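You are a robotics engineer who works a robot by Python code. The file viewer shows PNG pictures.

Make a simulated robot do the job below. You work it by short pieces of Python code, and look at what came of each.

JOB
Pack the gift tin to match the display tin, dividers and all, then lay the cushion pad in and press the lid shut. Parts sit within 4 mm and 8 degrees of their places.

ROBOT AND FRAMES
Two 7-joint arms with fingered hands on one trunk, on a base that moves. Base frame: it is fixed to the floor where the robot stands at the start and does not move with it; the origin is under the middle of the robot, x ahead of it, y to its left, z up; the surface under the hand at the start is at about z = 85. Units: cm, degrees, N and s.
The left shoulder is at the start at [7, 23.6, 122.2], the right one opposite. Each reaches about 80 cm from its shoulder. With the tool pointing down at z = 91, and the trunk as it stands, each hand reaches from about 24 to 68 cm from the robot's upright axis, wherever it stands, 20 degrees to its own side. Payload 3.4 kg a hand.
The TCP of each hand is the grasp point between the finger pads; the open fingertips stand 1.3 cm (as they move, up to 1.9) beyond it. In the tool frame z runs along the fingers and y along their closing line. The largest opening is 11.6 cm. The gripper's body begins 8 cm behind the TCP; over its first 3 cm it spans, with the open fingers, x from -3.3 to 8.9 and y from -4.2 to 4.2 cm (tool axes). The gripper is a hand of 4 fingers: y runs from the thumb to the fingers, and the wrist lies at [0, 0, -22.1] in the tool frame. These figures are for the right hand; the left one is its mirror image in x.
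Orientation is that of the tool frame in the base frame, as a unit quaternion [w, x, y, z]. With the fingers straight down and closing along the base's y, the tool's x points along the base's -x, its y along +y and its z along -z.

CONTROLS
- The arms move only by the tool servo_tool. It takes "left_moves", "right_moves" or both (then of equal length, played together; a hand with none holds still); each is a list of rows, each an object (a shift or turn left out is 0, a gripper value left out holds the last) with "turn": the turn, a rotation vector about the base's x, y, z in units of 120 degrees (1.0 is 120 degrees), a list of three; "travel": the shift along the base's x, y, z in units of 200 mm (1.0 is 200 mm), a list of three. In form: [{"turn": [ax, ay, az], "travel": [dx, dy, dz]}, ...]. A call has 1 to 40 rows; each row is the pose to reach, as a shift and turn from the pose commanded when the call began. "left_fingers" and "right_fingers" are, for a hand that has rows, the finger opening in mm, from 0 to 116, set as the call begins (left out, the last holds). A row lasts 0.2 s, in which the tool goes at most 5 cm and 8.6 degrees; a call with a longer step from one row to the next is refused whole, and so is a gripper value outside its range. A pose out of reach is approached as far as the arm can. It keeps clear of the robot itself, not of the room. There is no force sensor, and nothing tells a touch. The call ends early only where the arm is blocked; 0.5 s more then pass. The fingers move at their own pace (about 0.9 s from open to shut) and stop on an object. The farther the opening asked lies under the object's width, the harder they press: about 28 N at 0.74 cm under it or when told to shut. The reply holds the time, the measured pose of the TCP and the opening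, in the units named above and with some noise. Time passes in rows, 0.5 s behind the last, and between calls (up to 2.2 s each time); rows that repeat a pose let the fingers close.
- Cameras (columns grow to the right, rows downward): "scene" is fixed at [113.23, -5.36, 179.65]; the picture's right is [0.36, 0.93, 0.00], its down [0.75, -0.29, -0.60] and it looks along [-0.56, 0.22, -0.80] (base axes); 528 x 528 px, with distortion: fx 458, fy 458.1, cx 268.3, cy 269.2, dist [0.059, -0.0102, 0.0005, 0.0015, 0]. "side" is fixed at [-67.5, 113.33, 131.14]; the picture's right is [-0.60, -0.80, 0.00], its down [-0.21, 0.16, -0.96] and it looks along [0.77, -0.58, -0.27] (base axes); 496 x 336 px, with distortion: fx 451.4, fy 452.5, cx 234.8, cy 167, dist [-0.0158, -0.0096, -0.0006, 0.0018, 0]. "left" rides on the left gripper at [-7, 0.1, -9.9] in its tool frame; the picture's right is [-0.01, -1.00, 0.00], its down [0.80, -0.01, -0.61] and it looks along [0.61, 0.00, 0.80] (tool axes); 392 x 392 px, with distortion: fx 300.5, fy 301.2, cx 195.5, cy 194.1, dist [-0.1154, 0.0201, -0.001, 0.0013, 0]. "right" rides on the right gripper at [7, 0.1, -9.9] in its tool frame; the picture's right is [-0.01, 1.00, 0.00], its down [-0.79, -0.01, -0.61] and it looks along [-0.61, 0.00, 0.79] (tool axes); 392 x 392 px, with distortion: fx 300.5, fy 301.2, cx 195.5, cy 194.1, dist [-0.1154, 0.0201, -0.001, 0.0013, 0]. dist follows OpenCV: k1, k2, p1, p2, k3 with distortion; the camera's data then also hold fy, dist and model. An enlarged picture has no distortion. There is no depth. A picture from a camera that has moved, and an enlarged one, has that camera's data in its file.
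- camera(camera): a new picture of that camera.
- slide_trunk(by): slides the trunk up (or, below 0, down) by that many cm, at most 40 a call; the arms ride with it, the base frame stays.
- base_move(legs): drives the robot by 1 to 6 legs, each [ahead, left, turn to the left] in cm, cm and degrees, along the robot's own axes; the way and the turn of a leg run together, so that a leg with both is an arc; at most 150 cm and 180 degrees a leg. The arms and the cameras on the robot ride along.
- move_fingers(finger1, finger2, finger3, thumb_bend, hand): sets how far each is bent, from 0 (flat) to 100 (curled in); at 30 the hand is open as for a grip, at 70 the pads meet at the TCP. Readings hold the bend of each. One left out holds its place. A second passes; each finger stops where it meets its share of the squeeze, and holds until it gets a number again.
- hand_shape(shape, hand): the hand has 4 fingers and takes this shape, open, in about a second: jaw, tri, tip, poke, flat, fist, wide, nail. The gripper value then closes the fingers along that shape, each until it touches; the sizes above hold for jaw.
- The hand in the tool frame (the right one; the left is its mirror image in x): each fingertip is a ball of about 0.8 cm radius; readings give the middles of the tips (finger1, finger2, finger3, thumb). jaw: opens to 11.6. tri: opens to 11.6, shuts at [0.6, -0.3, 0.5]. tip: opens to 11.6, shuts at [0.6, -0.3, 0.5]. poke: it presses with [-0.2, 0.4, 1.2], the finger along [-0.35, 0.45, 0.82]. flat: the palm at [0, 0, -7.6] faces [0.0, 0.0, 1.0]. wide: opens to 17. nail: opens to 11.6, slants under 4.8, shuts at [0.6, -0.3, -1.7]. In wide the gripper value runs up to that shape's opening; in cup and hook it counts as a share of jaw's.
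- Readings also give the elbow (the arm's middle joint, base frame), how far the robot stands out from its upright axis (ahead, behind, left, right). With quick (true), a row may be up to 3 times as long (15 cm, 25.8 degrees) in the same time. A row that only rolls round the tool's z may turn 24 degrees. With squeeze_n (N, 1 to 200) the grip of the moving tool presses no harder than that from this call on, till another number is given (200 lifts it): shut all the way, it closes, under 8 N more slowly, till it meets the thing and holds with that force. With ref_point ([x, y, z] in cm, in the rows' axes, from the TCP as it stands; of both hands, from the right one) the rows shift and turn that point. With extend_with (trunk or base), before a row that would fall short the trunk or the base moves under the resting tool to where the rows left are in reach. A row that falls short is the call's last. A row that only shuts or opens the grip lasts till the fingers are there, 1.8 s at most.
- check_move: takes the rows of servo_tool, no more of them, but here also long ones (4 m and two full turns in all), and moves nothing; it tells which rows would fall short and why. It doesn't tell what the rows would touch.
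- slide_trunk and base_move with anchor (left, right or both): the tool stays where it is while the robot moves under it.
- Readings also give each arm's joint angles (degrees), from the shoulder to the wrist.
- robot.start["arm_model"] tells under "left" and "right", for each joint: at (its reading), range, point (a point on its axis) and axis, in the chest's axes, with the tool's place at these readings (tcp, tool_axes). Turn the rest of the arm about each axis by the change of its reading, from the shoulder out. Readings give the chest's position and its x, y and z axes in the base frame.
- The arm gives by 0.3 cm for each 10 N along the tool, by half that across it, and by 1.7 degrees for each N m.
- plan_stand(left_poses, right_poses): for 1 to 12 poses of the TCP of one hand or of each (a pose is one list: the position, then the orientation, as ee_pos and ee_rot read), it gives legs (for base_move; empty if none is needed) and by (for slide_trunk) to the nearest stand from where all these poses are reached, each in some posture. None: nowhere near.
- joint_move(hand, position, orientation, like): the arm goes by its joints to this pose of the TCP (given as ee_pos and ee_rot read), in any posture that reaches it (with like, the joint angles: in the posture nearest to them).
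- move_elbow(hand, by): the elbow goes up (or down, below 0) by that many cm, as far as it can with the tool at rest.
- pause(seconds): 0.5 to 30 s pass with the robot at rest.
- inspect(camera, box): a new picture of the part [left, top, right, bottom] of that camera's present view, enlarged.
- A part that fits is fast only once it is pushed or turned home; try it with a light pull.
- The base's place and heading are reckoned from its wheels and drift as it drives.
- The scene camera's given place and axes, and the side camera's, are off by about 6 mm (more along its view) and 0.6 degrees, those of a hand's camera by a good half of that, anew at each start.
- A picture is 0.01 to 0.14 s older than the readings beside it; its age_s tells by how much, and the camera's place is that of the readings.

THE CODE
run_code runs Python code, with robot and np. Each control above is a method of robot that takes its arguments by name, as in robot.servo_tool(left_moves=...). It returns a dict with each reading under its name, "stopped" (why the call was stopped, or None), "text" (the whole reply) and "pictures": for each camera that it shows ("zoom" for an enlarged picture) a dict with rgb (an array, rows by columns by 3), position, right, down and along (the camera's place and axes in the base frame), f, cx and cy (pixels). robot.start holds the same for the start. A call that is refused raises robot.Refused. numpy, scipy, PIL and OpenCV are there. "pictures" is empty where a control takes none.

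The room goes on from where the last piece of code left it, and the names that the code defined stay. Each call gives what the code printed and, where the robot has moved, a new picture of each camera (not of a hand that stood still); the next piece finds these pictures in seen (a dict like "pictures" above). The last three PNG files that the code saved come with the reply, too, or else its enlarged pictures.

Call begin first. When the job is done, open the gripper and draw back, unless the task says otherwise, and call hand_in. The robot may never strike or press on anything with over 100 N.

Request:
begin()

```text
The code runs in /workdir/runs/start0.
t: 0.0
left_ee_pos: [30.73, 37.92, 112.49]
left_ee_rot: [0.0, 0.0, 1.0, -0.001]
left_opening: 11.58
left_shape: jaw
left_bend: [30.0, 30.0, 30.0, 30.0]
left_fingertips: [[-1.96, 6.53, 0.5], [1.96, 6.58, 0.54], [1.89, -6.63, 0.45], [-1.9, -6.49, 0.5]]
left_joint angles: [-48.9, 82.1, 77.9, 128.9, 104.7, -115.3, 124.9]
left_elbow: [6.77, 51.17, 121.23]
right_ee_pos: [50.22, 0.24, 111.49]
right_ee_rot: [-0.001, 0.001, 1.0, -0.001]
right_opening: 11.58
right_shape: jaw
right_bend: [30.0, 30.0, 30.0, 30.0]
right_fingertips: [[1.88, 6.64, 0.5], [-1.89, 6.64, 0.53], [-1.9, -6.66, 0.45], [1.96, -6.59, 0.45]]
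right_joint angles: [89.3, 6.1, -66.6, 70.7, -98.9, 111.6, 152.8]
right_elbow: [34.45, -24.27, 122.81]
trunk travel left (down, up): [-72.8, 21.2]
robot x, y, heading: [0.07, -0.25, 0.1]
stands out: [55.1, 26.3, 57.7, 31.0]
chest position: [0.29, 0.15, 122.11]
chest axes: [[1.0, 0.0, -0.0023], [0.0, 1.0, -0.0015], [0.0023, 0.0015, 1.0]]
at 0 s; pictures: scene, right, left, side
```

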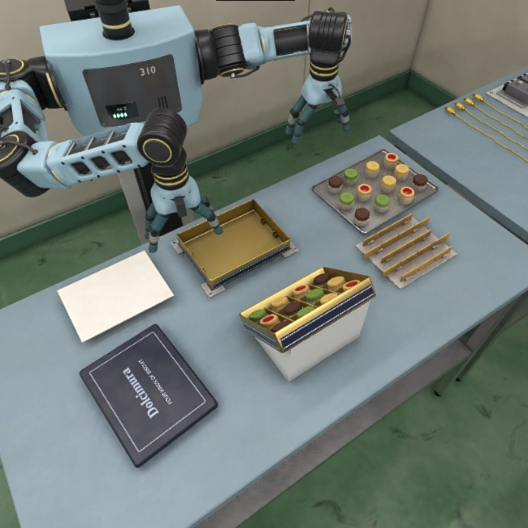

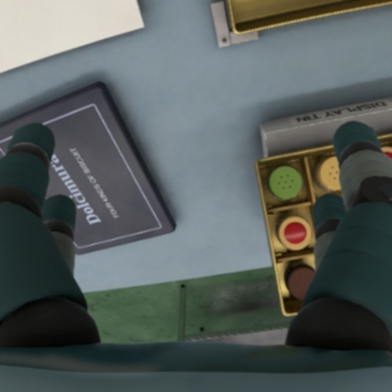

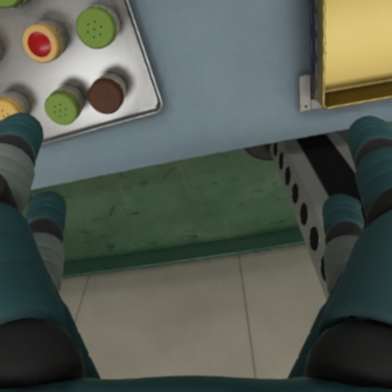

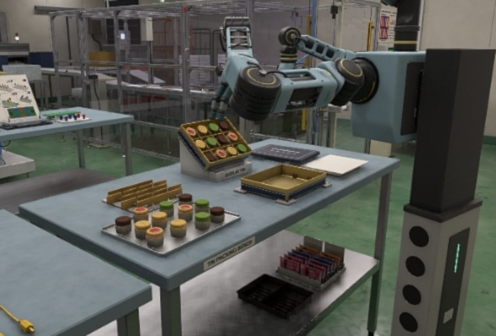

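```python
import numpy as np, cv2
from PIL import Image
print(robot.start.keys())
print(robot.start['arm_model'])
def save(name,rgb): Image.fromarray(np.asarray(rgb).astype(np.uint8)).save(name+'.png')
for n,b in [('a',[225,245,385,405]),('b',[300,140,470,310]),('c',[160,170,310,320])]:
    r=robot.inspect(camera='scene',box=b)
    p=r['pictures']['zoom']; print({k:v for k,v in p.items() if k!='rgb'},p['rgb'].shape)
    save(n,p['rgb'])
print(r['text'])
```

```text
dict_keys(['stopped', 'text', 't', 'left_ee_pos', 'left_ee_rot', 'left_opening', 'left_shape', 'left_bend', 'left_fingertips', 'left_joint angles', 'left_elbow', 'right_ee_pos', 'right_ee_rot', 'right_opening', 'right_shape', 'right_bend', 'right_fingertips', 'right_joint angles', 'right_elbow', 'trunk travel left (down, up)', 'robot x, y, heading', 'stands out', 'chest position', 'chest axes', 'pictures', 'arm_model'])
{'left': {'at': [-48.9, 82.15, 77.87, 128.86, 104.7, -115.34, 124.89], 'range': [[-66.0, 170.0], [-23.0, 147.0], [-147.0, 147.0], [2.0, 144.0], [-164.0, 164.0], [-115.0, 115.0], [-172.0, 172.0]], 'point': [[6.71, 16.73, 0.05], [6.71, 23.42, 0.06], [5.87, 31.55, -0.67], [6.39, 50.9, -0.98], [14.9, 48.32, 3.86], [30.16, 37.63, 12.73], [30.18, 37.64, 7.23]], 'axis': [[0.0, -1.0, -0.0015], [0.6591, 0.0011, -0.752], [0.1027, -0.9908, 0.0885], [0.4879, -0.0274, -0.8725], [-0.7395, 0.5181, -0.4298], [-0.5724, -0.8199, -0.0035], [-0.0036, -0.0018, 1.0]], 'slides': [False, False, False, False, False, False, False], 'tcp': [30.24, 37.67, -9.42], 'tool_axes': [[-1.0, 0.0006, -0.0036], [0.0006, 1.0, 0.0018], [0.0036, 0.0018, -1.0]]}, 'right': {'at': [89.27, 6.12, -66.65, 70.75, -98.87, 111.58, 152.77], 'range': [[-66.0, 170.0], [-23.0, 147.0], [-147.0, 147.0], [2.0, 144.0], [-164.0, 164.0], [-115.0, 115.0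], [-172.0, 172.0]], 'point': [[6.71, -17.1, 0.0], [6.71, -23.79, -0.01], [14.87, -24.67, -0.1], [34.2, -24.09, 0.84], [40.91, -17.22, 4.04], [49.67, -0.17, 11.7], [49.69, -0.16, 6.2]], 'axis': [[0.0, -1.0, -0.0015], [-0.0104, 0.0015, -0.9999], [0.9942, -0.1066, -0.0105], [-0.0327, -0.3955, 0.9179], [0.4241, 0.8261, 0.3711], [-0.8892, 0.4576, -0.0025], [0.0038, 0.002, -1.0]], 'slides': [False, False, False, False, False, False, False], 'tcp': [49.75, -0.13, -10.45], 'tool_axes': [[-1.0, 0.0, -0.0038], [0.0, 1.0, 0.002], [0.0038, 0.002, -1.0]]}}
{'position': array([113.23,  -5.36, 179.65]), 'right': array([0.3619, 0.9322, 0.    ]), 'down': array([ 0.7455, -0.2894, -0.6005]), 'along': array([-0.5598,  0.2173, -0.7996]), 'f': 1516.7, 'cx': 143.3, 'cy': 80.4, 'age_s': 0.062} (528, 528, 3)
{'position': array([113.23,  -5.36, 179.65]), 'right': array([0.3619, 0.9322, 0.    ]), 'down': array([ 0.7455, -0.2894, -0.6005]), 'along': array([-0.5598,  0.2173, -0.7996]), 'f': 1428.6, 'cx': -95.8, 'cy': 400.9, 'age_s': 0.062} (528, 528, 3)
{'position': array([113.23,  -5.36, 179.65]), 'right': array([0.3619, 0.9322, 0.    ]), 'down': array([ 0.7455, -0.2894, -0.6005]), 'along': array([-0.5598,  0.2173, -0.7996]), 'f': 1614.7, 'cx': 381.0, 'cy': 348.9, 'age_s': 0.062} (528, 528, 3)
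3.53 times; it has an f, cx and cy of its own
at 0 s; pictures: a.png, b.png, c.png
```

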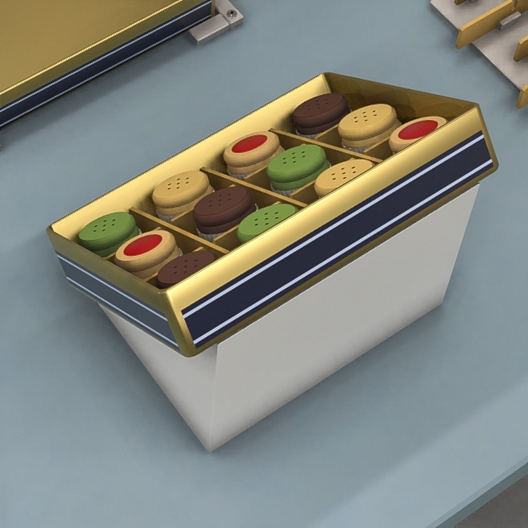

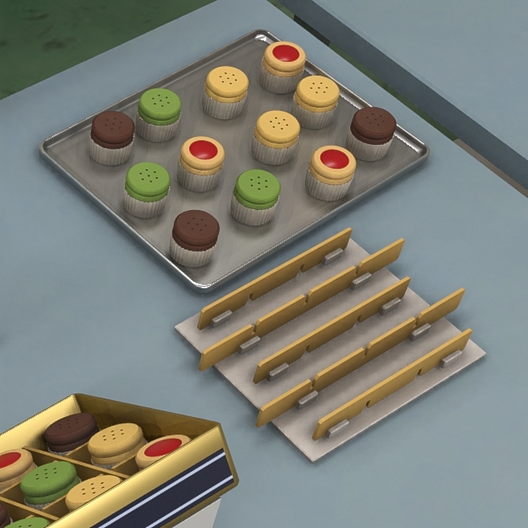

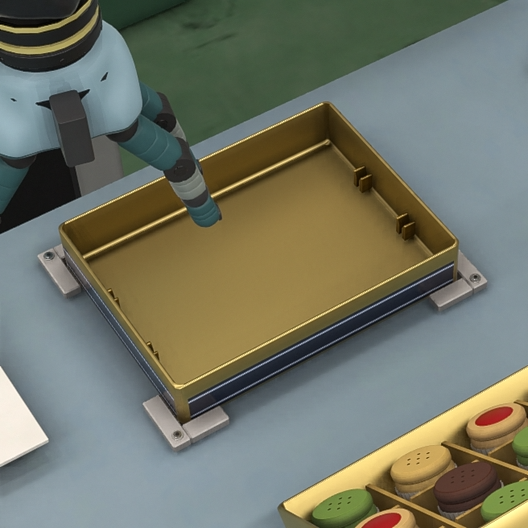

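```python
for n,c,b in [('a','side',[165,110,265,190]),('b','side',[90,165,250,260]),('c','scene',[350,205,465,295])]:
    r=robot.inspect(camera=c,box=b)
    p=r['pictures']['zoom']; print({k:v for k,v in p.items() if k!='rgb'},p['rgb'].shape)
    save(n,p['rgb'])
for k,p in robot.start['pictures'].items(): print(k,{k:v for k,v in p.items() if k!='rgb'})
```

```text
{'position': array([-67.5 , 113.33, 131.14]), 'right': array([-0.6013, -0.7991,  0.    ]), 'down': array([-0.2136,  0.1607, -0.9636]), 'along': array([ 0.77  , -0.5794, -0.2673]), 'f': 1868.8, 'cx': 330.1, 'cy': 235.4, 'age_s': 0.071} (331, 496, 3)
{'position': array([-67.5 , 113.33, 131.14]), 'right': array([-0.6013, -0.7991,  0.    ]), 'down': array([-0.2136,  0.1607, -0.9636]), 'along': array([ 0.77  , -0.5794, -0.2673]), 'f': 1393.5, 'cx': 448.9, 'cy': 24.5, 'age_s': 0.071} (331, 496, 3)
{'position': array([113.23,  -5.36, 179.65]), 'right': array([0.3619, 0.9322, 0.    ]), 'down': array([ 0.7455, -0.2894, -0.6005]), 'along': array([-0.5598,  0.2173, -0.7996]), 'f': 2141.4, 'cx': -380.7, 'cy': 353.4, 'age_s': 0.062} (528, 528, 3)
scene {'position': array([113.23,  -5.36, 179.65]), 'right': array([0.3619, 0.9322, 0.    ]), 'down': array([ 0.7455, -0.2894, -0.6005]), 'along': array([-0.5598,  0.2173, -0.7996]), 'f': 458.0, 'cx': 268.3, 'cy': 269.2, 'fy': 458.1, 'dist': array([ 0.059 , -0.0102,  0.0005,  0.0015,  0.    ]), 'model': 'radial', 'age_s': 0.062}
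right {'position': array([ 43.33,   0.25, 121.42]), 'right': array([ 0.0092,  1.    , -0.0022]), 'down': array([ 0.7952, -0.006 ,  0.6064]), 'along': array([ 0.6063, -0.0072, -0.7952]), 'f': 300.5, 'cx': 195.5, 'cy': 194.1, 'fy': 301.2, 'dist': array([-0.1154,  0.0201, -0.001 ,  0.0013,  0.    ]), 'model': 'radial', 'age_s': 0.034}
left {'position': array([ 37.68,  37.95, 122.26]), 'right': array([ 0.0077, -1.    ,  0.0013]), 'down': array([-0.7948, -0.0054,  0.6069]), 'along': array([-0.6069, -0.0057, -0.7948]), 'f': 300.5, 'cx': 195.5, 'cy': 194.1, 'fy': 301.2, 'dist': array([-0.1154,  0.0201, -0.001 ,  0.0013,  0.    ]), 'model': 'radial', 'age_s': 0.043}
side {'position': array([-67.5 , 113.33, 131.14]), 'right': array([-0.6013, -0.7991,  0.    ]), 'down': array([-0.2136,  0.1607, -0.9636]), 'along': array([ 0.77  , -0.5794, -0.2673]), 'f': 451.4, 'cx': 234.8, 'cy': 167.0, 'fy': 452.5, 'dist': array([-0.0158, -0.0096, -0.0006,  0.0018,  0.    ]), 'model': 'radial', 'age_s': 0.071}
at 0 s; pictures: a.png, b.png, c.png
```

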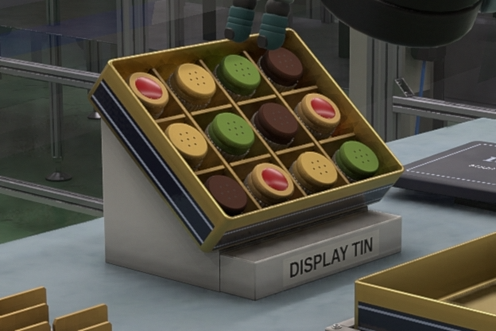

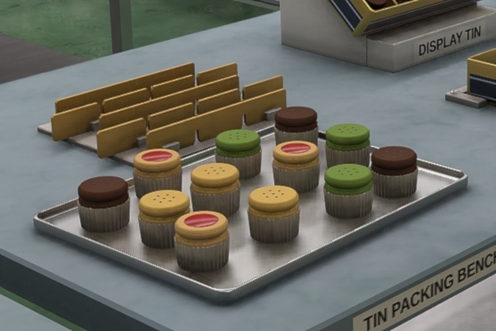

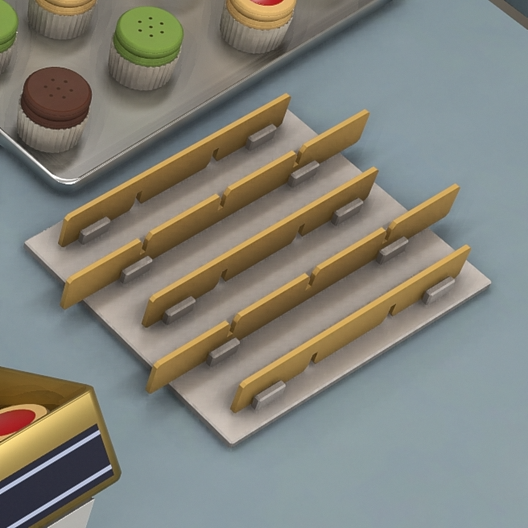

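```python
from scipy.spatial.transform import Rotation as Rot
def camR(p): return np.array([p['right'],p['down'],p['along']],float)
def camK(p): return np.array([[p['f'],0,p['cx']],[0,p.get('fy',p['f']),p['cy']],[0,0,1]],float)
def camD(p): return np.array(p.get('dist',np.zeros(5)),float)
def ray(p,u,v):
    x=cv2.undistortPointsIter(np.array([[[u,v]]],float),camK(p),camD(p),None,None,(3,50,1e-9))[0,0]
    d=camR(p).T@np.array([x[0],x[1],1]); return np.array(p['position'],float),d/np.linalg.norm(d)
def onz(p,u,v,z):
    o,d=ray(p,u,v); return o+d*(z-o[2])/d[2]
def proj(p,X):
    X=np.atleast_2d(np.array(X,float)); Xc=(X-np.array(p['position']))@camR(p).T
    return cv2.projectPoints(Xc,np.zeros(3),np.zeros(3),camK(p),camD(p))[0][:,0]
def tri(obs):
    A=np.zeros((3,3));b=np.zeros(3);rs=[]
    for p,u,v in obs:
        o,d=ray(p,u,v);M=np.eye(3)-np.outer(d,d);A+=M;b+=M@o;rs.append((o,M))
    X=np.linalg.solve(A,b); return X,[round(float(np.linalg.norm(M@(X-o))),2) for o,M in rs]
np.set_printoptions(precision=2,suppress=True,linewidth=150)
S=robot.start['pictures']['scene']; SD=robot.start['pictures']['side']
def zc(base,f,cx,cy):
    d={k:base[k] for k in ['position','right','down','along']}; d.update(f=f,cx=cx,cy=cy); return d
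zt=zc(S,1614.7,381.0,348.9)
for uv in [(60,226),(327,101),(459,243),(178,390)]: print('tin',onz(zt,*uv,89.5))
zb=zc(S,1428.6,-95.8,400.9); zs=zc(SD,1393.5,448.9,24.5)
B=[('choc',(112,126),(394,155)),('green',(159,102),(348,172)),('plain',(226,79),(274,195)),('jam',(284,54),(202,220)),('plain',(317,89),(164,200)),('choc',(373,120),(103,187)),('plain',(276,125),(215,173)),('jam',(202,150),(296,149)),('green',(147,177),(347,131)),('choc',(195,225),(296,114)),('green',(257,184),(238,137)),('jam',(332,160),(157,156))]
for n,a,b in B: print(n,tri([(zb,*a),(zs,*b)]))
zr=zc(S,2141.4,-380.7,353.4)
for a,b in [((64,217),(289,94)),((66,284),(367,111)),((148,297),(376,168)),((153,364),(458,185)),((238,385),(469,246))]:
    A=onz(zr,*a,88);Bb=onz(zr,*b,88);print(A,Bb,np.linalg.norm(A-Bb),np.degrees(np.arctan2(*(Bb-A)[[1,0]])))
for uv in [(57,291),(144,251),(174,294),(82,342)]: print('pad',onz(S,*uv,85.5))
for uv in [(79,372),(155,323),(218,404),(137,466)]: print('lid',onz(S,*uv,86.5))
```

```text
tin [30.9  1.1 89.5]
tin [25.76 24.02 89.5 ]
tin [43.12 28.   89.5 ]
tin [48.37  4.9  89.5 ]
choc (array([25.94, 49.22, 88.  ]), [0.2, 0.2])
green (array([24.7 , 54.76, 88.15]), [0.21, 0.21])
plain (array([24.12, 62.24, 88.16]), [0.25, 0.25])
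jam (array([23.01, 69.23, 88.23]), [0.27, 0.27])
plain (array([28.57, 69.67, 88.13]), [0.23, 0.23])
choc (array([34.22, 72.35, 88.07]), [0.22, 0.22])
plain (array([31.48, 63.57, 88.04]), [0.19, 0.19])
jam (array([32.03, 55.41, 88.15]), [0.21, 0.21])
green (array([33.32, 49.19, 88.08]), [0.13, 0.13])
choc (array([40.22, 50.41, 88.05]), [0.13, 0.13])
green (array([37.78, 57.94, 88.15]), [0.18, 0.18])
jam (array([37.62, 65.87, 88.21]), [0.16, 0.16])
[49.17 46.32 88.  ] [45.53 63.22 88.  ] 17.287237348481824 102.1701148575223
[53.5  44.11 88.  ] [48.36 66.74 88.  ] 23.198752589997394 102.78370787671473
[55.92 47.85 88.  ] [52.37 64.73 88.  ] 17.249867743841044 101.89224391379037
[60.02 45.82 88.  ] [55.16 68.36 88.  ] 23.053627172897553 102.17435184869854
[62.87 49.32 88.  ] [59.2  66.31 88.  ] 17.37557167884691 102.17639271655928
pad [ 34.74 -30.62  85.5 ]
pad [29.83 -8.21 85.5 ]
pad [46.02 -4.22 85.5 ]
pad [ 51.26 -26.85  85.5 ]
lid [ 59.06 -28.15  86.5 ]
lid [ 53.06 -10.33  86.5 ]
lid [76.81 -2.43 86.5 ]
lid [ 82.6  -20.31  86.5 ]
at 0 s; pictures: none, as the robot has not moved
```

```python
import pickle
ST={'r':robot.start}
def q2R(q): return Rot.from_quat([q[1],q[2],q[3],q[0]])
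def R2q(R): q=R.as_quat(); return [float(q[3]),float(q[0]),float(q[1]),float(q[2])]
def Rz(a): return Rot.from_euler('z',a,degrees=True)
DOWN=q2R([0,0,1,0])
def down(yaw): return Rz(yaw)*DOWN
def upd(r):
    if 'left_ee_pos' in r: ST['r']=r
    if r.get('stopped'): print('STOPPED:',r['stopped'])
    return r
def pose(h,r=None):
    r=r or ST['r']; return np.array(r[h+'_ee_pos'],float),q2R(r[h+'_ee_rot'])
def mkrows(p0,R0,wps,step=3.5,astep=7.0):
    rows=[];pa,Ra=p0,R0
    for p,R in wps:
        p=np.array(p,float); R=Ra if R is None else R
        rv=(R*Ra.inv()).as_rotvec()
        n=max(1,int(np.ceil(max(np.linalg.norm(p-pa)/step,np.degrees(np.linalg.norm(rv))/astep))))
        for i in range(1,n+1):
            pi=pa+(p-pa)*i/n; Ri=Rot.from_rotvec(rv*i/n)*Ra
            rows.append({'travel':[float(x) for x in (pi-p0)/20],'turn':[float(x) for x in np.degrees((Ri*R0.inv()).as_rotvec())/120]})
        pa,Ra=p,R
    return rows
TH=12.3
def T2B(u,v,z=0): c,s=np.cos(np.radians(TH)),np.sin(np.radians(TH)); return np.array([u*c-v*s,u*s+v*c,z])
def B2T(p): c,s=np.cos(np.radians(TH)),np.sin(np.radians(TH)); return np.array([p[0]*c+p[1]*s,-p[0]*s+p[1]*c,p[2]])
def P(u,v,z,yaw): return [float(x) for x in T2B(u,v,z)]+R2q(down(TH+yaw))
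for uv in [(0,310),(100,264),(330,160),(383,135)]: print('edge',B2T(onz(S,*uv,85)))
for name,ps in [('long',[P(61.5,43.5,88,90),P(68.5,43.5,88,90),P(36.3,6.3,88,90),P(42,6.3,88,90)]),
  ('long-',[P(61.5,43.5,88,-90),P(68.5,43.5,88,-90),P(36.3,6.3,88,-90),P(42,6.3,88,-90)]),
  ('short',[P(72,43.5,88,90),P(58,43.5,88,90),P(39,0.5,88,0),P(39,12,88,0)]),
  ('bisc',[P(48.8,63.4,88,0),P(37,62.7,88,0),P(45,-2.5,88,0),P(33.5,-2.5,88,0)])]:
    r=robot.plan_stand(left_poses=ps); print(name,r['text'])
```

```text
edge [ 24.99 -50.19  85.  ]
edge [ 24.73 -25.53  85.  ]
edge [25.23 49.59 85.  ]
edge [25.11 71.56 85.  ]
long legs: [[15.0, 7.5, 0.0]]
by: 0.0
long- legs: [[15.0, 7.5, 0.0]]
by: 0.0
short legs: [[15.0, 15.0, 0.0]]
by: 0.0
bisc legs: [[7.5, 7.5, 0.0]]
by: 0.0
at 0 s; pictures: scene, side
```

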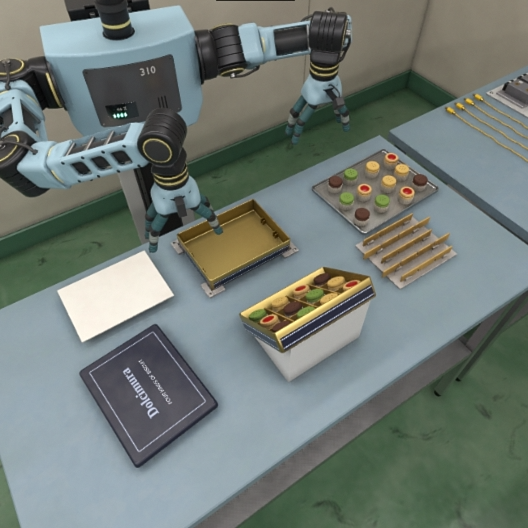

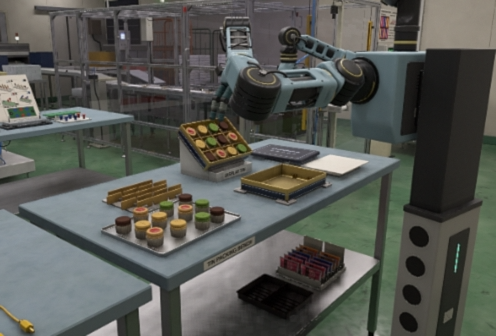

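```python
CMD={'left':None,'right':None}
LOG=[]
def cur(h):
    return CMD[h] if CMD[h] is not None else pose(h)
def go(h,wps,step=3.5,astep=7.0,fingers=None,hold=0,check=False,meas=False,**kw):
    if not isinstance(wps,list): wps=[wps]
    p0,R0=pose(h) if meas else cur(h)
    rows=mkrows(p0,R0,wps,step,astep)
    rows+= [rows[-1]]*hold
    if check:
        r=robot.check_move(**{h+'_moves':rows[-40:] if len(rows)<=40 else rows[::2]+[rows[-1]]}); print(r['text']); return r
    assert len(rows)<=40,len(rows)
    a={h+'_moves':rows}; 
    if fingers is not None: a[h+'_fingers']=fingers
    r=upd(robot.servo_tool(**a,**kw))
    Rl=R0
    for p,R in wps:
        if R is not None: Rl=R
    pm,Rm=pose(h)
    e=pm-np.array(wps[-1][0]); ea=np.degrees((Rm*Rl.inv()).as_rotvec())
    if r.get('stopped') or np.linalg.norm(e)>1.0 or np.linalg.norm(ea)>4:
        CMD[h]=None; print('!! off target',e,ea); print(r['text'])
    else: CMD[h]=(np.array(wps[-1][0],float),Rl)
    print(h,'T',B2T(pm),'err',e,ea,'open',r[h+'_opening'],'J',np.round(r[h+'_joint angles']).astype(int).tolist())
    return r
def Rv(x,y,z): return Rot.from_rotvec(np.radians([x,y,z]))
go('left',(np.array([24,36,108.]),Rv(0,-25,0)*DOWN),check=True)
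r=go('left',(np.array([24,36,108.]),Rv(0,-25,0)*DOWN))
print(r['text'])
```

```text
left hand would fall short: row 2, 3, 4 (row 2: joint 4 at its end (1 is at the shoulder); short by 0.5 cm and 1.0 degrees; the last pose is in reach with the trunk moved by -15.0 cm; with extend_with the robot looks for a place from which the rows are in reach)
left fingertips at the last pose, as now bent (base frame): [[25.9, 42.6, 108.4], [22.4, 42.6, 106.8], [22.4, 29.4, 106.8], [25.9, 29.4, 108.4]]
!! off target [3.86 1.23 2.64] [-0.11 13.75 -0.02]
t: 1.7
left_ee_pos: [27.86, 37.23, 110.64]
left_ee_rot: [0.098, 0.0, 0.995, -0.001]
left_opening: 11.58
left_shape: jaw
left_bend: [30.0, 30.0, 30.0, 30.0]
left_fingertips: [[-1.96, 6.53, 0.5], [1.96, 6.58, 0.54], [1.89, -6.63, 0.45], [-1.9, -6.49, 0.5]]
left_joint angles: [-46.0, 65.6, 80.4, 144.2, 99.3, -112.5, 122.8]
left_elbow: [1.13, 49.92, 115.75]
left hand out of reach, approached as far as the arm can: row 2 (row 2: joint 4 at its end (1 is at the shoulder); short by 0.5 cm and 1.0 degrees)
right_ee_pos: [50.27, 0.25, 111.48]
right_ee_rot: [-0.001, 0.001, 1.0, -0.001]
right_opening: 11.58
right_shape: jaw
right_bend: [30.0, 30.0, 30.0, 30.0]
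right_fingertips: [[1.88, 6.64, 0.5], [-1.89, 6.64, 0.53], [-1.9, -6.66, 0.45], [1.96, -6.59, 0.45]]
right_joint angles: [89.3, 6.0, -66.7, 70.4, -98.9, 111.6, 152.6]
right_elbow: [34.26, -23.82, 122.82]
left joints allow a turn about the tool's z of: [290.0, -50.0]
trunk travel left (down, up): [-72.8, 21.2]
robot x, y, heading: [0.07, -0.25, 0.1]
stands out: [55.1, 26.3, 56.4, 31.0]
chest position: [0.27, 0.14, 122.11]
chest axes: [[1.0, 0.0, -0.0022], [0.0, 1.0, -0.0015], [0.0022, 0.0015, 1.0]]
left T [ 35.15  30.44 110.64] err [3.86 1.23 2.64] [-0.11 13.75 -0.02] open 11.58 J [-46, 66, 80, 144, 99, -112, 123]
t: 1.7
left_ee_pos: [27.86, 37.23, 110.64]
left_ee_rot: [0.098, 0.0, 0.995, -0.001]
left_opening: 11.58
left_shape: jaw
left_bend: [30.0, 30.0, 30.0, 30.0]
left_fingertips: [[-1.96, 6.53, 0.5], [1.96, 6.58, 0.54], [1.89, -6.63, 0.45], [-1.9, -6.49, 0.5]]
left_joint angles: [-46.0, 65.6, 80.4, 144.2, 99.3, -112.5, 122.8]
left_elbow: [1.13, 49.92, 115.75]
left hand out of reach, approached as far as the arm can: row 2 (row 2: joint 4 at its end (1 is at the shoulder); short by 0.5 cm and 1.0 degrees)
right_ee_pos: [50.27, 0.25, 111.48]
right_ee_rot: [-0.001, 0.001, 1.0, -0.001]
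right_opening: 11.58
right_shape: jaw
right_bend: [30.0, 30.0, 30.0, 30.0]
right_fingertips: [[1.88, 6.64, 0.5], [-1.89, 6.64, 0.53], [-1.9, -6.66, 0.45], [1.96, -6.59, 0.45]]
right_joint angles: [89.3, 6.0, -66.7, 70.4, -98.9, 111.6, 152.6]
right_elbow: [34.26, -23.82, 122.82]
left joints allow a turn about the tool's z of: [290.0, -50.0]
trunk travel left (down, up): [-72.8, 21.2]
robot x, y, heading: [0.07, -0.25, 0.1]
stands out: [55.1, 26.3, 56.4, 31.0]
chest position: [0.27, 0.14, 122.11]
chest axes: [[1.0, 0.0, -0.0022], [0.0, 1.0, -0.0015], [0.0022, 0.0015, 1.0]]
at 2 s; pictures: scene, left, side
```

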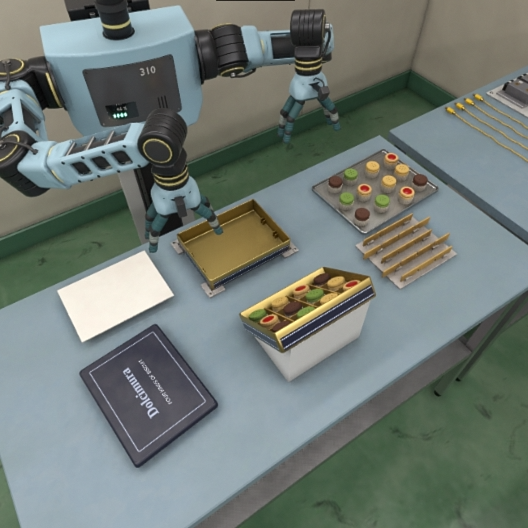

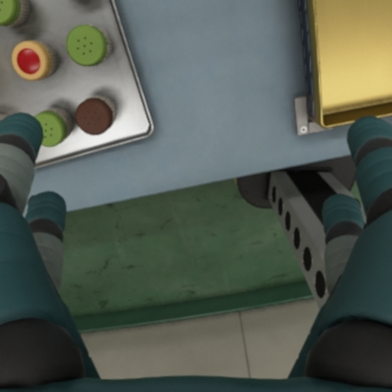

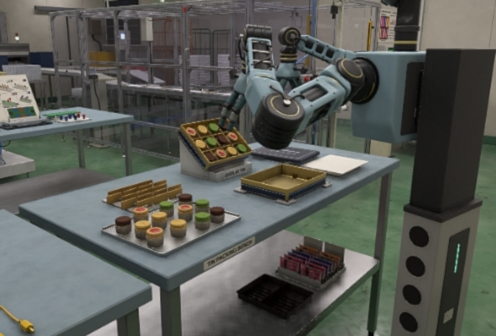

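```python
r=go('left',[(np.array([24,52,110.]),down(20)),(np.array([6,60,108.]),down(80))],check=True)
r=go('left',[(np.array([24,52,110.]),down(20)),(np.array([6,60,108.]),down(80))])
```

```text
left hand would fall short: row 5, 6, 7, 8, 9, 10, 11, 12, 13, 14 (row 5: joint 1, 6 at its end (1 is at the shoulder); short by 3.3 cm and 5.0 degrees; another posture of the arm reaches the last pose; with extend_with the robot looks for a place from which the rows are in reach)
left fingertips at the last pose, as now bent (base frame): [[-0.3, 62.9, 107.4], [-1.0, 59.1, 107.4], [12.0, 56.8, 107.4], [12.7, 60.6, 107.4]]
!! off target [ 18.63 -11.17   1.99] [  1.37  -2.   -63.78]
t: 3.2
left_ee_pos: [24.63, 48.83, 109.99]
left_ee_rot: [0.02, -0.141, 0.99, -0.002]
left_opening: 11.58
left_shape: jaw
left_bend: [30.0, 30.0, 30.0, 30.0]
left_fingertips: [[-1.96, 6.53, 0.5], [1.96, 6.58, 0.54], [1.89, -6.63, 0.45], [-1.9, -6.49, 0.5]]
left_joint angles: [-64.9, 59.7, 93.5, 126.0, 94.2, -115.4, 112.4]
left_elbow: [-3.06, 48.76, 118.09]
left hand out of reach, approached as far as the arm can: row 5 (row 5: joint 1, 6 at its end (1 is at the shoulder); short by 3.0 cm and 5.0 degrees)
right_ee_pos: [50.25, 0.21, 111.49]
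right_ee_rot: [-0.001, 0.001, 1.0, -0.001]
right_opening: 11.58
right_shape: jaw
right_bend: [30.0, 30.0, 30.0, 30.0]
right_fingertips: [[1.88, 6.64, 0.5], [-1.89, 6.64, 0.53], [-1.9, -6.66, 0.45], [1.96, -6.59, 0.45]]
right_joint angles: [88.9, 6.2, -66.9, 70.8, -99.1, 111.3, 152.6]
right_elbow: [34.59, -23.84, 123.12]
left joints allow a turn about the tool's z of: [280.0, -60.0]
trunk travel left (down, up): [-72.8, 21.2]
robot x, y, heading: [0.07, -0.25, 0.1]
stands out: [55.1, 26.3, 56.8, 31.1]
chest position: [0.27, 0.01, 122.63]
chest axes: [[1.0, 0.0, -0.0019], [0.0, 1.0, -0.0015], [0.0019, 0.0015, 1.0]]
left T [ 34.47  42.46 109.99] err [ 18.63 -11.17   1.99] [  1.37  -2.   -63.78] open 11.58 J [-65, 60, 94, 126, 94, -115, 112]
at 3 s; pictures: scene, left, side
```

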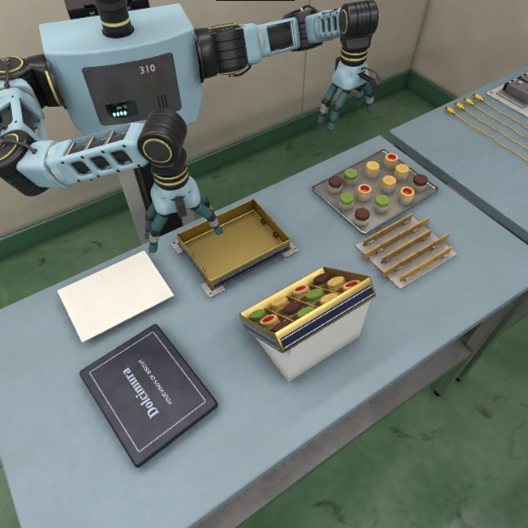

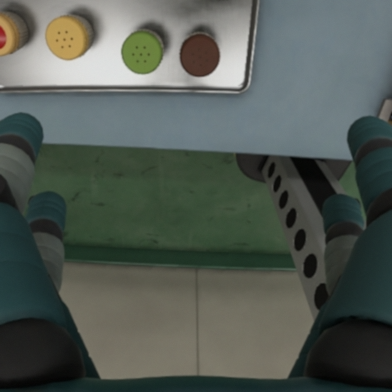

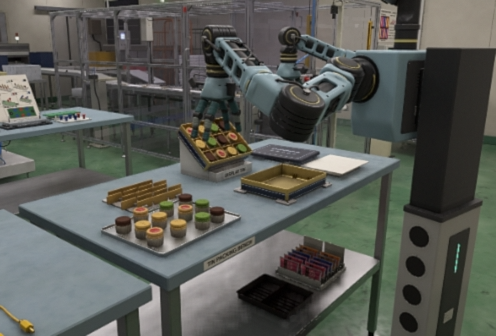

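```python
from scipy.optimize import least_squares
AM=robot.start['arm_model']
def fk(h,q,full=False):
    m=AM[h]; R=np.eye(3); t=np.zeros(3); pts=[]
    for i in range(7):
        a=np.array(m['axis'][i]);a=a/np.linalg.norm(a);p=np.array(m['point'][i])
        pts.append(R@p+t)
        Ri=cv2.Rodrigues(a*np.radians(q[i]-m['at'][i]))[0]
        t=R@(p-Ri@p)+t; R=R@Ri
    P_=R@np.array(m['tcp'])+t; RR=R@np.array(m['tool_axes']).T
    return (P_,RR,pts) if full else (P_,RR)
def chest(r=None):
    r=r or ST['r']; return np.array(r['chest position']),np.array(r['chest axes']).T
c,CR=chest()
for h in ['left','right']:
    p,R=fk(h,ST['r'][h+'_joint angles']); print(c+CR@p,pose(h)[0],np.degrees((Rot.from_matrix(CR@R)*pose(h)[1].inv()).as_rotvec()))
def ik(h,p,R,ch,q0,w=0.02):
    c,CR=ch; pc=CR.T@(np.array(p)-c); Rc=CR.T@R.as_matrix()
    rg=np.array(AM[h]['range']); mid=rg.mean(1); hw=(rg[:,1]-rg[:,0])/2
    def f(q):
        P_,RR=fk(h,q)
        return np.r_[P_-pc,np.degrees(cv2.Rodrigues(RR@Rc.T)[0].ravel())*0.4,0.3*((q-mid)/hw)**5,w*0.02*(q-q0)]
    s=least_squares(f,np.clip(q0,rg[:,0]+.5,rg[:,1]-.5),bounds=(rg[:,0],rg[:,1]))
    q=s.x; return q,np.linalg.norm(s.fun[:6]),np.minimum(q-rg[:,0],rg[:,1]-q)
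def chT(u,v,z,yaw=0): return T2B(u,v,z),Rz(TH+yaw).as_matrix()
q0=np.array([0,60,60,90,100,-90,100.])
pts=[('farD',72,43.5,88,-90),('farD',72,43.5,88,90),('farD0',72,43.5,88,0),('nearD',58,43.5,88,0),('nearDup',58,43.5,100,0),('tinL',36.3,6.3,88,0),('tinLup',36.3,6.3,100,0),('tinR',39,0.5,88,-90),('b1',48.8,63.4,88,0),('b2',35.8,42.6,88,0),('c1',45,-2.5,88,0),('c2',33.5,-2.5,88,0),('c3',33.5,15,88,0),('c3up',33.5,15,100,0)]
for st in [(14,8,126,0),(17,10,126,0),(17,10,132,0)]:
    print(st)
    for n,u,v,z,y in pts:
        q,e,mg=ik('left',T2B(u,v,z),down(TH+y),chT(*st),q0)
        print('  ',n,y,np.round(q).astype(int),round(e,2),round(mg.min()),mg.argmin()+1)
```

```text
[ 24.48  48.42 110.24] [ 24.63  48.83 109.99] [ 0.18 -0.16 -0.03]
[ 50.06  -0.17 111.69] [ 50.25   0.21 111.49] [ 0.04 -0.16  0.17]
(14, 8, 126, 0)
   farD -90 [ 67  37 -76  48  77 -77  10] 0.0 38 6
   farD 90 [ 60  -9  59  48 -52 -87 148] 0.0 14 2
   farD0 0 [ 66  37 -75  48  76 -78 100] 0.0 37 6
   nearD 0 [ 44  66 -61  98  71 -78 119] 0.0 37 6
   nearDup 0 [ 80  74 -85 106  86 -86 122] 0.0 29 6
   tinL 0 [ -23  -14  -47  121  -28 -111  122] 0.01 4 6
   tinLup 0 [  30   16  -64  133   45 -115  172] 5.78 0 6
   tinR -90 [  67    3 -103  106   64  -84  108] 0.0 26 2
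   b1 0 [-26  73  13  88  75 -76  84] 0.0 39 6
   b2 0 [-49  33  24 141  39 -96 102] 0.01 3 4
   c1 0 [  27   -8  -64   91   22 -109  160] 0.01 6 6
   c2 0 [ -14  -18  -60  105  -22 -112  141] 0.01 3 6
   c3 0 [ -39   -8  -38  138  -29 -107  109] 0.01 6 4
   c3up 0 [  28   33  -58  144   55 -115  172] 5.47 0 6
(17, 10, 126, 0)
   farD -90 [ 65  45 -79  65  77 -77  20] 0.0 38 6
   farD 90 [ 45 -11  39  65 -34 -97 151] 0.0 12 2
   farD0 0 [ 64  45 -77  65  76 -78 109] 0.0 37 6
   nearD 0 [ 35  68 -54 107  68 -79 124] 0.0 36 6
   nearDup 0 [ 76  78 -82 115  85 -86 127] 0.0 29 6
   tinL 0 [ -28  -14  -53  120  -32 -109  125] 0.01 6 6
   tinLup 0 [ 160  -21 -118  129  160  -24  172] 0.03 0 7
   tinR -90 [  64   -2 -103  105   62  -86  112] 0.0 21 2
   b1 0 [-33  61  27  98  65 -84  84] 0.0 31 6
   b2 0 [-50  24  23 144  34 -98  97] 1.22 0 4
   c1 0 [  22  -12  -65   91   16 -110  161] 0.01 5 6
   c2 0 [ -18  -19  -65  103  -26 -111  144] 0.01 4 2
   c3 0 [ -43   -6  -45  138  -33 -104  114] 0.01 6 4
   c3up 0 [  23   28  -62  144   47 -115  172] 7.0 0 6
(17, 10, 132, 0)
   farD -90 [ 53  37 -65  54  66 -75  14] 0.0 40 6
   farD 90 [ 45  -9  44  54 -35 -87 152] 0.0 14 2
   farD0 0 [ 47  34 -49  54  55 -80 101] 0.0 35 6
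   nearD 0 [ 21  59 -44  99  58 -77 120] 0.0 38 6
   nearDup 0 [ 54  75 -68 112  77 -82 127] 0.0 32 4
   tinL 0 [ -24   -8  -51  112  -24 -101  132] 0.01 14 6
   tinLup 0 [  18   11  -72  129   25 -115  172] 3.55 0 6
   tinR -90 [  50   -1 -102   98   49  -86  104] 0.0 22 2
   b1 0 [-28  62  13  90  64 -74  84] 0.0 38 1
   b2 0 [-47   7  19 137  19 -92  83] 0.01 7 4
   c1 0 [  15  -13  -63   83    8 -101  155] 0.01 10 2
   c2 0 [ -14  -15  -63   95  -20 -101  149] 0.01 8 2
   c3 0 [-38   2 -42 129 -23 -97 123] 0.0 15 4
   c3up 0 [  12   28  -69  144   26 -115  172] 2.94 0 6
at 3 s; pictures: none, as the robot has not moved
```

```python
qn=np.array(ST['r']['left_joint angles'])
for z in [122.6,135]:
  for (u,v,zz,y) in [(10,55,100,60),(10,55,100,90),(0,55,100,90),(15,60,100,60),(20,60,100,70)]:
    q,e,mg=ik('left',T2B(u,v,zz),down(TH+y),(np.array([0.3,0,z]),np.eye(3)),qn)
    print(z,u,v,zz,y,np.round(q).astype(int),round(e,2),round(mg.min()),mg.argmin()+1)
r=upd(robot.slide_trunk(by=10)); print(r['text']); CMD={'left':None,'right':None}
```

```text
122.6 10 55 100 60 [ -63   11   97  121   72 -113  109] 0.01 2 6
122.6 10 55 100 90 [ -63   11   97  121   72 -114  139] 0.01 1 6
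122.6 0 55 100 90 [ -63    0  105  116   70 -114  120] 0.01 1 6
122.6 15 60 100 60 [ -61   26   94  108   68 -113  110] 0.01 2 6
122.6 20 60 100 70 [ -59   33   89  106   68 -112  127] 0.01 3 6
135 10 55 100 60 [ -50    4   82  115   51 -103   99] 0.0 12 6
135 10 55 100 90 [ -49    4   83  115   51 -103  129] 0.0 12 6
135 0 55 100 90 [ -49   -5   94  110   51 -103  111] 0.0 12 6
135 15 60 100 60 [ -48   18   79  102   52 -101  102] 0.0 14 6
135 20 60 100 70 [ -47   25   74  100   52 -101  119] 0.0 14 6
t: 4.9
left_ee_pos: [24.69, 48.71, 119.97]
left_ee_rot: [0.02, -0.141, 0.99, -0.001]
left_opening: 11.58
left_shape: jaw
left_bend: [30.0, 30.0, 30.0, 30.0]
left_fingertips: [[-1.96, 6.53, 0.5], [1.96, 6.58, 0.54], [1.89, -6.63, 0.45], [-1.9, -6.49, 0.5]]
left_joint angles: [-66.7, 60.2, 95.4, 125.7, 95.2, -115.3, 112.7]
left_elbow: [-2.97, 48.76, 127.94]
right_ee_pos: [50.12, 0.18, 121.29]
right_ee_rot: [-0.001, 0.001, 1.0, -0.001]
right_opening: 11.58
right_shape: jaw
right_bend: [30.0, 30.0, 30.0, 30.0]
right_fingertips: [[1.88, 6.64, 0.5], [-1.89, 6.64, 0.53], [-1.9, -6.66, 0.45], [1.96, -6.59, 0.45]]
right_joint angles: [89.4, 6.2, -67.0, 70.6, -98.6, 111.4, 152.8]
right_elbow: [34.32, -23.88, 132.85]
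trunk travel left (down, up): [-82.8, 11.2]
robot x, y, heading: [0.07, -0.25, 0.1]
stands out: [55.0, 26.3, 56.8, 31.1]
chest position: [0.25, 0.13, 132.04]
chest axes: [[1.0, 0.0, -0.0016], [0.0, 1.0, -0.0014], [0.0016, 0.0014, 1.0]]
at 5 s; pictures: scene, right, left, side
```

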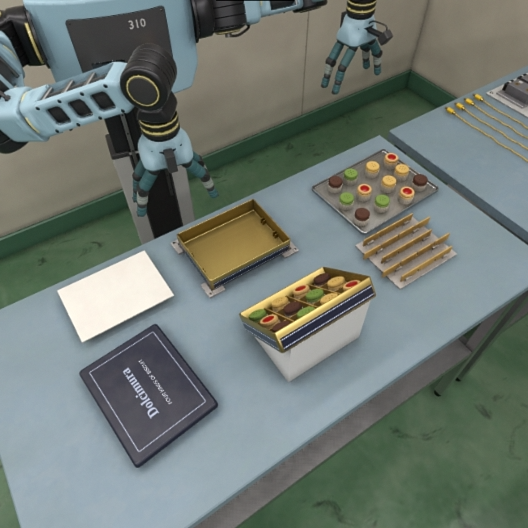

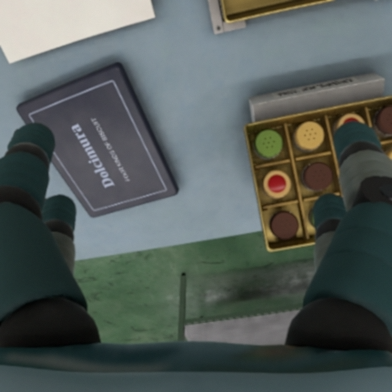

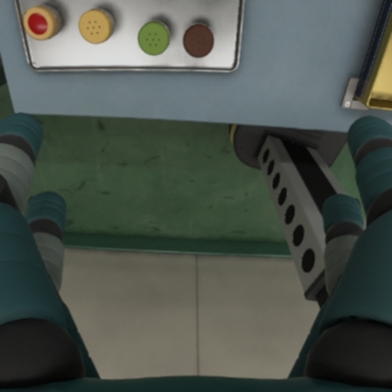

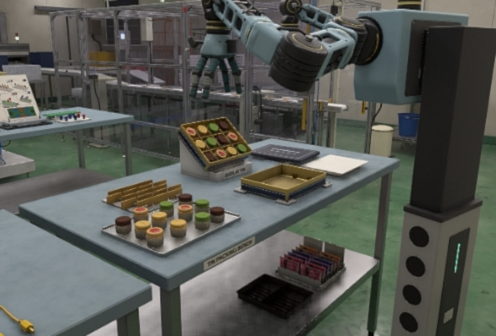

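```python
def W(u,v,z,yaw,R=None): return (T2B(u,v,z), down(TH+yaw) if R is None else R*down(TH+yaw))
w=[W(32,48,102,10),W(12,55,98,50)]
r=go('left',w,check=True)
if 'fall short' not in r['text']: go('left',w)
```

```text
every row is in reach
left fingertips at the last pose, as now bent (base frame): [[-4.9, 61.1, 97.5], [-6.6, 57.8, 97.5], [5.1, 51.6, 97.5], [6.8, 55.0, 97.5]]
left T [12.02 54.87 98.12] err [ 0.05 -0.12  0.12] [ 0.2   0.12 -0.2 ] open 11.58 J [-56, 7, 79, 116, 57, -100, 96]
at 8 s; pictures: scene, left, side
```

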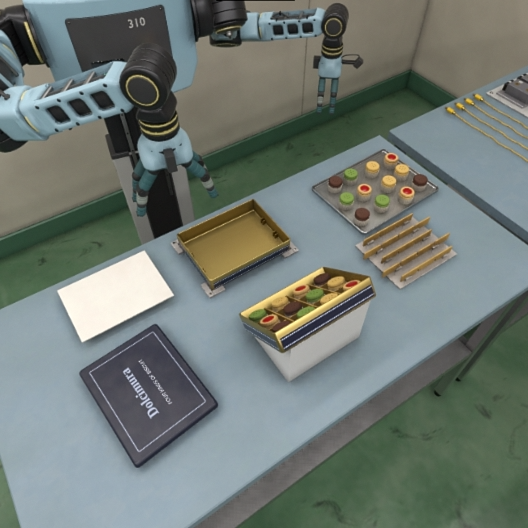

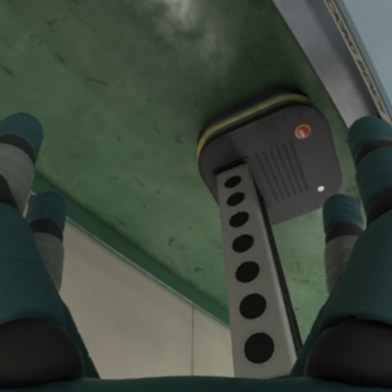

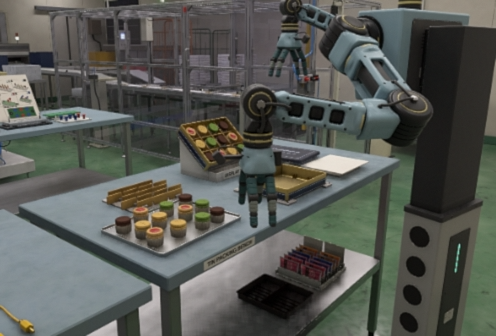

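```python
L=seen['left']
r=robot.inspect(camera='left',box=[180,30,380,230]); z=r['pictures']['zoom']; save('a',z['rgb']); ZB=z
for zz in [10,15,20,25,30]:
    print(zz,[onz(L,*uv,zz)[:2] for uv in [(200,160),(245,124),(305,104),(330,135),(342,180),(280,221)]])
# shelf edge: from side camera and hand camera
for zz in [20,30,35,40,45,50]:
    print('shelf',zz,[B2T(onz(L,*uv,zz))[:2] for uv in [(277,0),(347,120)]],[B2T(onz(SD,*uv,zz))[:2] for uv in [(378,262),(290,330)]])
r=robot.inspect(camera='side',box=[130,170,440,336]); z=r['pictures']['zoom']; save('b',z['rgb'])
```

```text
10 [array([-22.46,   9.95]), array([-1.85, 15.85]), array([19.31, 13.56]), array([24.54, -1.95]), array([ 24.71, -24.29]), array([ -4.86, -33.99])]
15 [array([-21.16,  12.64]), array([-1.6 , 18.23]), array([18.48, 16.06]), array([23.44,  1.35]), array([ 23.6 , -19.86]), array([ -4.45, -29.06])]
20 [array([-19.86,  15.32]), array([-1.35, 20.62]), array([17.65, 18.56]), array([22.34,  4.64]), array([ 22.49, -15.43]), array([ -4.05, -24.13])]
25 [array([-18.56,  18.  ]), array([-1.1, 23. ]), array([16.82, 21.06]), array([21.24,  7.93]), array([ 21.39, -11.  ]), array([ -3.65, -19.21])]
30 [array([-17.25,  20.69]), array([-0.85, 25.38]), array([15.99, 23.56]), array([20.15, 11.22]), array([20.28, -6.56]), array([ -3.25, -14.28])]
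shelf 20 [array([29.17, 43.8 ]), array([29.54,  1.19])] [array([ 41.34, -86.46]), array([43.65, -7.97])]
shelf 30 [array([27.7 , 45.69]), array([28.03,  7.93])] [array([ 33.86, -67.43]), array([35.96,  4.  ])]
shelf 35 [array([26.97, 46.64]), array([27.28, 11.3 ])] [array([ 30.12, -57.91]), array([32.12,  9.99])]
shelf 40 [array([26.23, 47.58]), array([26.52, 14.67])] [array([ 26.38, -48.39]), array([28.27, 15.98])]
shelf 45 [array([25.5 , 48.53]), array([25.77, 18.03])] [array([ 22.64, -38.87]), array([24.43, 21.97])]
shelf 50 [array([24.77, 49.47]), array([25.02, 21.4 ])] [array([ 18.89, -29.35]), array([20.59, 27.95])]
at 8 s; pictures: a.png, b.png
```

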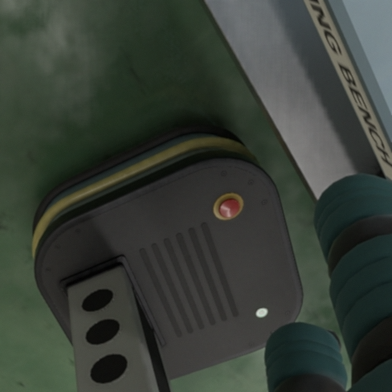

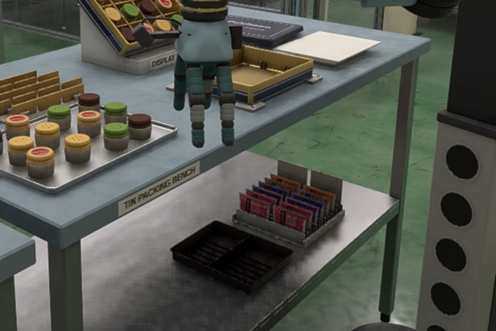

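```python
q0=np.array([50,50,-60,90,60,-80,30.])
pts=[('farD',72,43.5,88,-90),('farDup',72,43.5,97,-90),('nearD',58,43.5,88,-90),('tinL',36.3,6.3,88,-90),('tinLup',36.3,6.3,100,-90),('tinR',39,0.5,88,-180),('tinRup',39,0.5,98,-180),('b1',48.8,63.4,88,-90),('b2',35.8,42.6,88,-90),('b2up',35.8,42.6,97,-90),('c1',45,-2.5,88,-90),('c2',33.5,-2.5,88,-90),('c3',33.5,15,88,-90),('c3up',33.5,15,100,-90)]
for st in [(14,6,128,0),(14,0,128,10),(12,12,128,0)]:
    print(st)
    for n,u,v,z,y in pts:
        q,e,mg=ik('left',T2B(u,v,z),down(TH+y),chT(*st),q0)
        _,_,pp=fk('left',q,True)
        print('  ',n,y,np.round(q).astype(int),round(e,2),round(mg.min()),mg.argmin()+1,'elbow',pp[3],'wrist',pp[5])
```

```text
(14, 6, 128, 0)
   farD -90 [ 66  35 -78  41  79 -74   5] 0.0 39 4 elbow [28.85 37.02 -8.96] wrist [ 58.    37.5  -17.85]
   farDup -90 [ 80  44 -89  55  88 -80  11] 0.0 35 6 elbow [28.08 40.31 -3.73] wrist [58.   37.5  -8.85]
   nearD -90 [ 48  67 -70  94  73 -72  26] 0.0 43 6 elbow [17.09 47.66 -7.75] wrist [ 44.    37.5  -17.85]
   tinL -90 [  62   18 -107  122   54  -84  109] 0.0 22 4 elbow [ 30.12  29.37 -13.08] wrist [ 22.3    0.3  -17.85]
   tinLup -90 [  92   15 -104  133   83  -79  118] 0.0 11 4 elbow [33.86 27.77  0.54] wrist [22.3   0.3  -5.85]
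   tinR -180 [  65    7 -105  108   61  -82   17] 0.0 30 2 elbow [ 31.3   23.79 -12.24] wrist [ 25.    -5.5  -17.85]
   tinRup -180 [  87    5 -103  117   82  -79   23] 0.0 27 4 elbow [34.14 22.95 -1.83] wrist [25.   -5.5  -7.85]
   b1 -90 [ 27  88 -59  81  94 -59  -9] 0.0 56 6 elbow [ 9.55 50.69 -2.16] wrist [ 34.8   57.4  -17.85]
   b2 -90 [ 22 104 -74 136  57 -47  48] 0.01 8 4 elbow [ 5.97 50.61  4.1 ] wrist [ 21.81  36.6  -17.85]
   b2up -90 [ 64 116 -93 144  77 -66  30] 1.15 0 4 elbow [-1.87 49.23  4.13] wrist [22.95 37.6  -9.2 ]
   c1 -90 [  64    2 -100   93   64  -82   95] 0.0 25 2 elbow [ 31.28  21.44 -12.14] wrist [ 31.    -8.5  -17.85]
   c2 -90 [  59   -1 -105  108   56  -87  114] 0.0 22 2 elbow [ 29.69  20.05 -14.67] wrist [ 19.5   -8.5  -17.85]
   c3 -90 [  53   40 -105  138   42  -87  103] 0.01 6 4 elbow [ 24.54  38.83 -14.12] wrist [ 19.51   8.99 -17.85]
   c3up -90 [  95   29 -110  144   83  -78  115] 2.41 0 4 elbow [32.01 34.11  1.52] wrist [21.68  6.54 -6.39]
(14, 0, 128, 10)
   farD -90 [ 70  14 -65  12  66 -70 -14] 2.51 10 4 elbow [32.6  27.65 -8.21] wrist [ 61.31  32.23 -17.35]
   farDup -90 [ 78  15 -65  12  66 -82 -14] 1.01 10 4 elbow [33.52 27.87 -4.16] wrist [63.29 32.54 -8.75]
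   nearD -90 [ 62  54 -81  76  77 -73  13] 0.0 42 6 elbow [23.25 43.76 -8.24] wrist [ 50.88  35.2  -17.85]
   tinL -90 [  62   23 -106  124   54  -84   97] 0.0 20 4 elbow [ 29.6   31.66 -12.76] wrist [ 23.06   2.33 -17.85]
   tinLup -90 [  92   20 -105  135   82  -79  106] 0.01 9 4 elbow [33.33 30.32  0.47] wrist [23.06  2.33 -5.85]
   tinR -180 [  65   10 -106  112   60  -82    7] 0.0 32 4 elbow [ 31.3   25.35 -12.11] wrist [ 24.71  -3.85 -17.85]
   tinRup -180 [  88    8 -104  121   81  -79   14] 0.0 23 4 elbow [34.14 24.44 -1.56] wrist [24.71 -3.85 -7.85]
   b1 -90 [ 49  65 -63  55  83 -72 -23] 0.0 43 6 elbow [17.94 47.19 -8.02] wrist [ 45.28  56.39 -17.85]
   b2 -90 [ 27  95 -67 124  69 -55  27] 0.0 20 4 elbow [ 7.89 50.9   0.23] wrist [ 28.87  38.17 -17.85]
   b2up -90 [ 38 106 -63 134  82 -64  23] 0.0 10 4 elbow [ 4.59 50.41  4.92] wrist [28.87 38.17 -8.85]
   c1 -90 [  65    3 -101   96   64  -81   87] 0.0 26 2 elbow [ 31.36  22.06 -12.06] wrist [ 30.1   -7.84 -17.85]
   c2 -90 [  61    3 -108  114   56  -86  107] 0.0 26 2 elbow [ 30.32  22.1  -13.99] wrist [ 18.77  -5.85 -17.85]
   c3 -90 [  52   47 -101  138   44  -85   86] 0.01 6 4 elbow [ 22.86  41.45 -12.99] wrist [ 21.82  11.38 -17.85]
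   c3up -90 [  94   39 -110  144   82  -79   95] 2.39 0 4 elbow [29.72 38.46  0.94] wrist [24.35  9.36 -6.38]
(12, 12, 128, 0)
   farD -90 [ 68  26 -79  35  78 -74   8] 0.0 33 4 elbow [30.83 32.92 -9.13] wrist [ 60.    31.5  -17.85]
   farDup -90 [ 80  35 -90  51  88 -81  16] 0.0 34 6 elbow [30.4  36.82 -3.88] wrist [60.   31.5  -8.85]
   nearD -90 [ 58  60 -81  93  73 -73  35] 0.0 42 6 elbow [20.84 45.6  -7.99] wrist [ 46.    31.5  -17.85]
   tinL -90 [  63    6 -105  108   59  -83  108] 0.0 29 2 elbow [ 31.01  23.61 -12.82] wrist [ 24.3   -5.7  -17.85]
   tinLup -90 [  91    4 -102  119   86  -79  115] 0.0 25 4 elbow [34.2  22.51  0.1 ] wrist [24.3  -5.7  -5.85]
   tinR -180 [  61   -4 -100   92   61  -84   11] 0.0 19 2 elbow [ 30.19  18.49 -13.38] wrist [ 27.   -11.5  -17.85]
   tinRup -180 [ 83  -5 -99 101  82 -83  18] 0.0 18 2 elbow [33.42 18.   -3.6 ] wrist [ 27.   -11.5   -7.85]
   b1 -90 [ 30  86 -60  90  86 -61   4] 0.0 54 4 elbow [10.21 50.53 -2.97] wrist [ 36.8   51.4  -17.85]
   b2 -90 [ 23  92 -69 139  53 -60  58] 0.01 5 4 elbow [ 8.33 50.85 -1.13] wrist [ 23.81  30.6  -17.85]
   b2up -90 [  76  100 -101  144   74  -75   46] 2.17 0 4 elbow [ 4.74 50.85  0.03] wrist [26.44 31.71 -9.55]
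   c1 -90 [ 60 -11 -95  74  61 -84  88] 0.0 12 2 elbow [ 29.44  15.42 -13.19] wrist [ 33.   -14.49 -17.85]
   c2 -90 [ 53 -11 -99  91  54 -90 106] 0.0 12 2 elbow [ 27.44  15.35 -16.11] wrist [ 21.5  -14.49 -17.85]
   c3 -90 [  61   24 -107  127   51  -85  109] 0.0 17 4 elbow [ 29.02  32.2  -13.41] wrist [ 21.5    3.   -17.85]
   c3up -90 [  92   21 -105  139   81  -79  119] 0.01 5 4 elbow [33.3  30.42  0.26] wrist [21.51  2.99 -5.85]
at 8 s; pictures: none, as the robot has not moved
```

```python
w=[W(28,50,104,0),W(36,40,106,-60)]
r=go('left',w,check=True)
if 'fall short' not in r['text']: go('left',w)
w=[W(32,-40,112,60)]
r=go('right',w,check=True)
if 'fall short' not in r['text']: go('right',w)
```

```text
every row is in reach
left fingertips at the last pose, as now bent (base frame): [[32.9, 49.9, 105.5], [30.4, 52.7, 105.5], [20.6, 43.8, 105.5], [23.1, 41.0, 105.5]]
left T [ 35.93  39.99 105.99] err [-0.06 -0.02 -0.01] [0.05 0.1  0.16] open 11.58 J [-52, 53, 58, 129, 72, -103, 48]
every row is in reach
right fingertips at the last pose, as now bent (base frame): [[32.7, -32.2, 111.6], [33.9, -28.6, 111.6], [46.5, -32.6, 111.6], [45.3, -36.2, 111.6]]
right T [ 31.95 -40.32 112.01] err [ 0.02 -0.33  0.01] [0.35 0.11 0.2 ] open 11.58 J [83, 79, -79, 120, -88, 94, 58]
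at 15 s; pictures: scene, right, left, side
```

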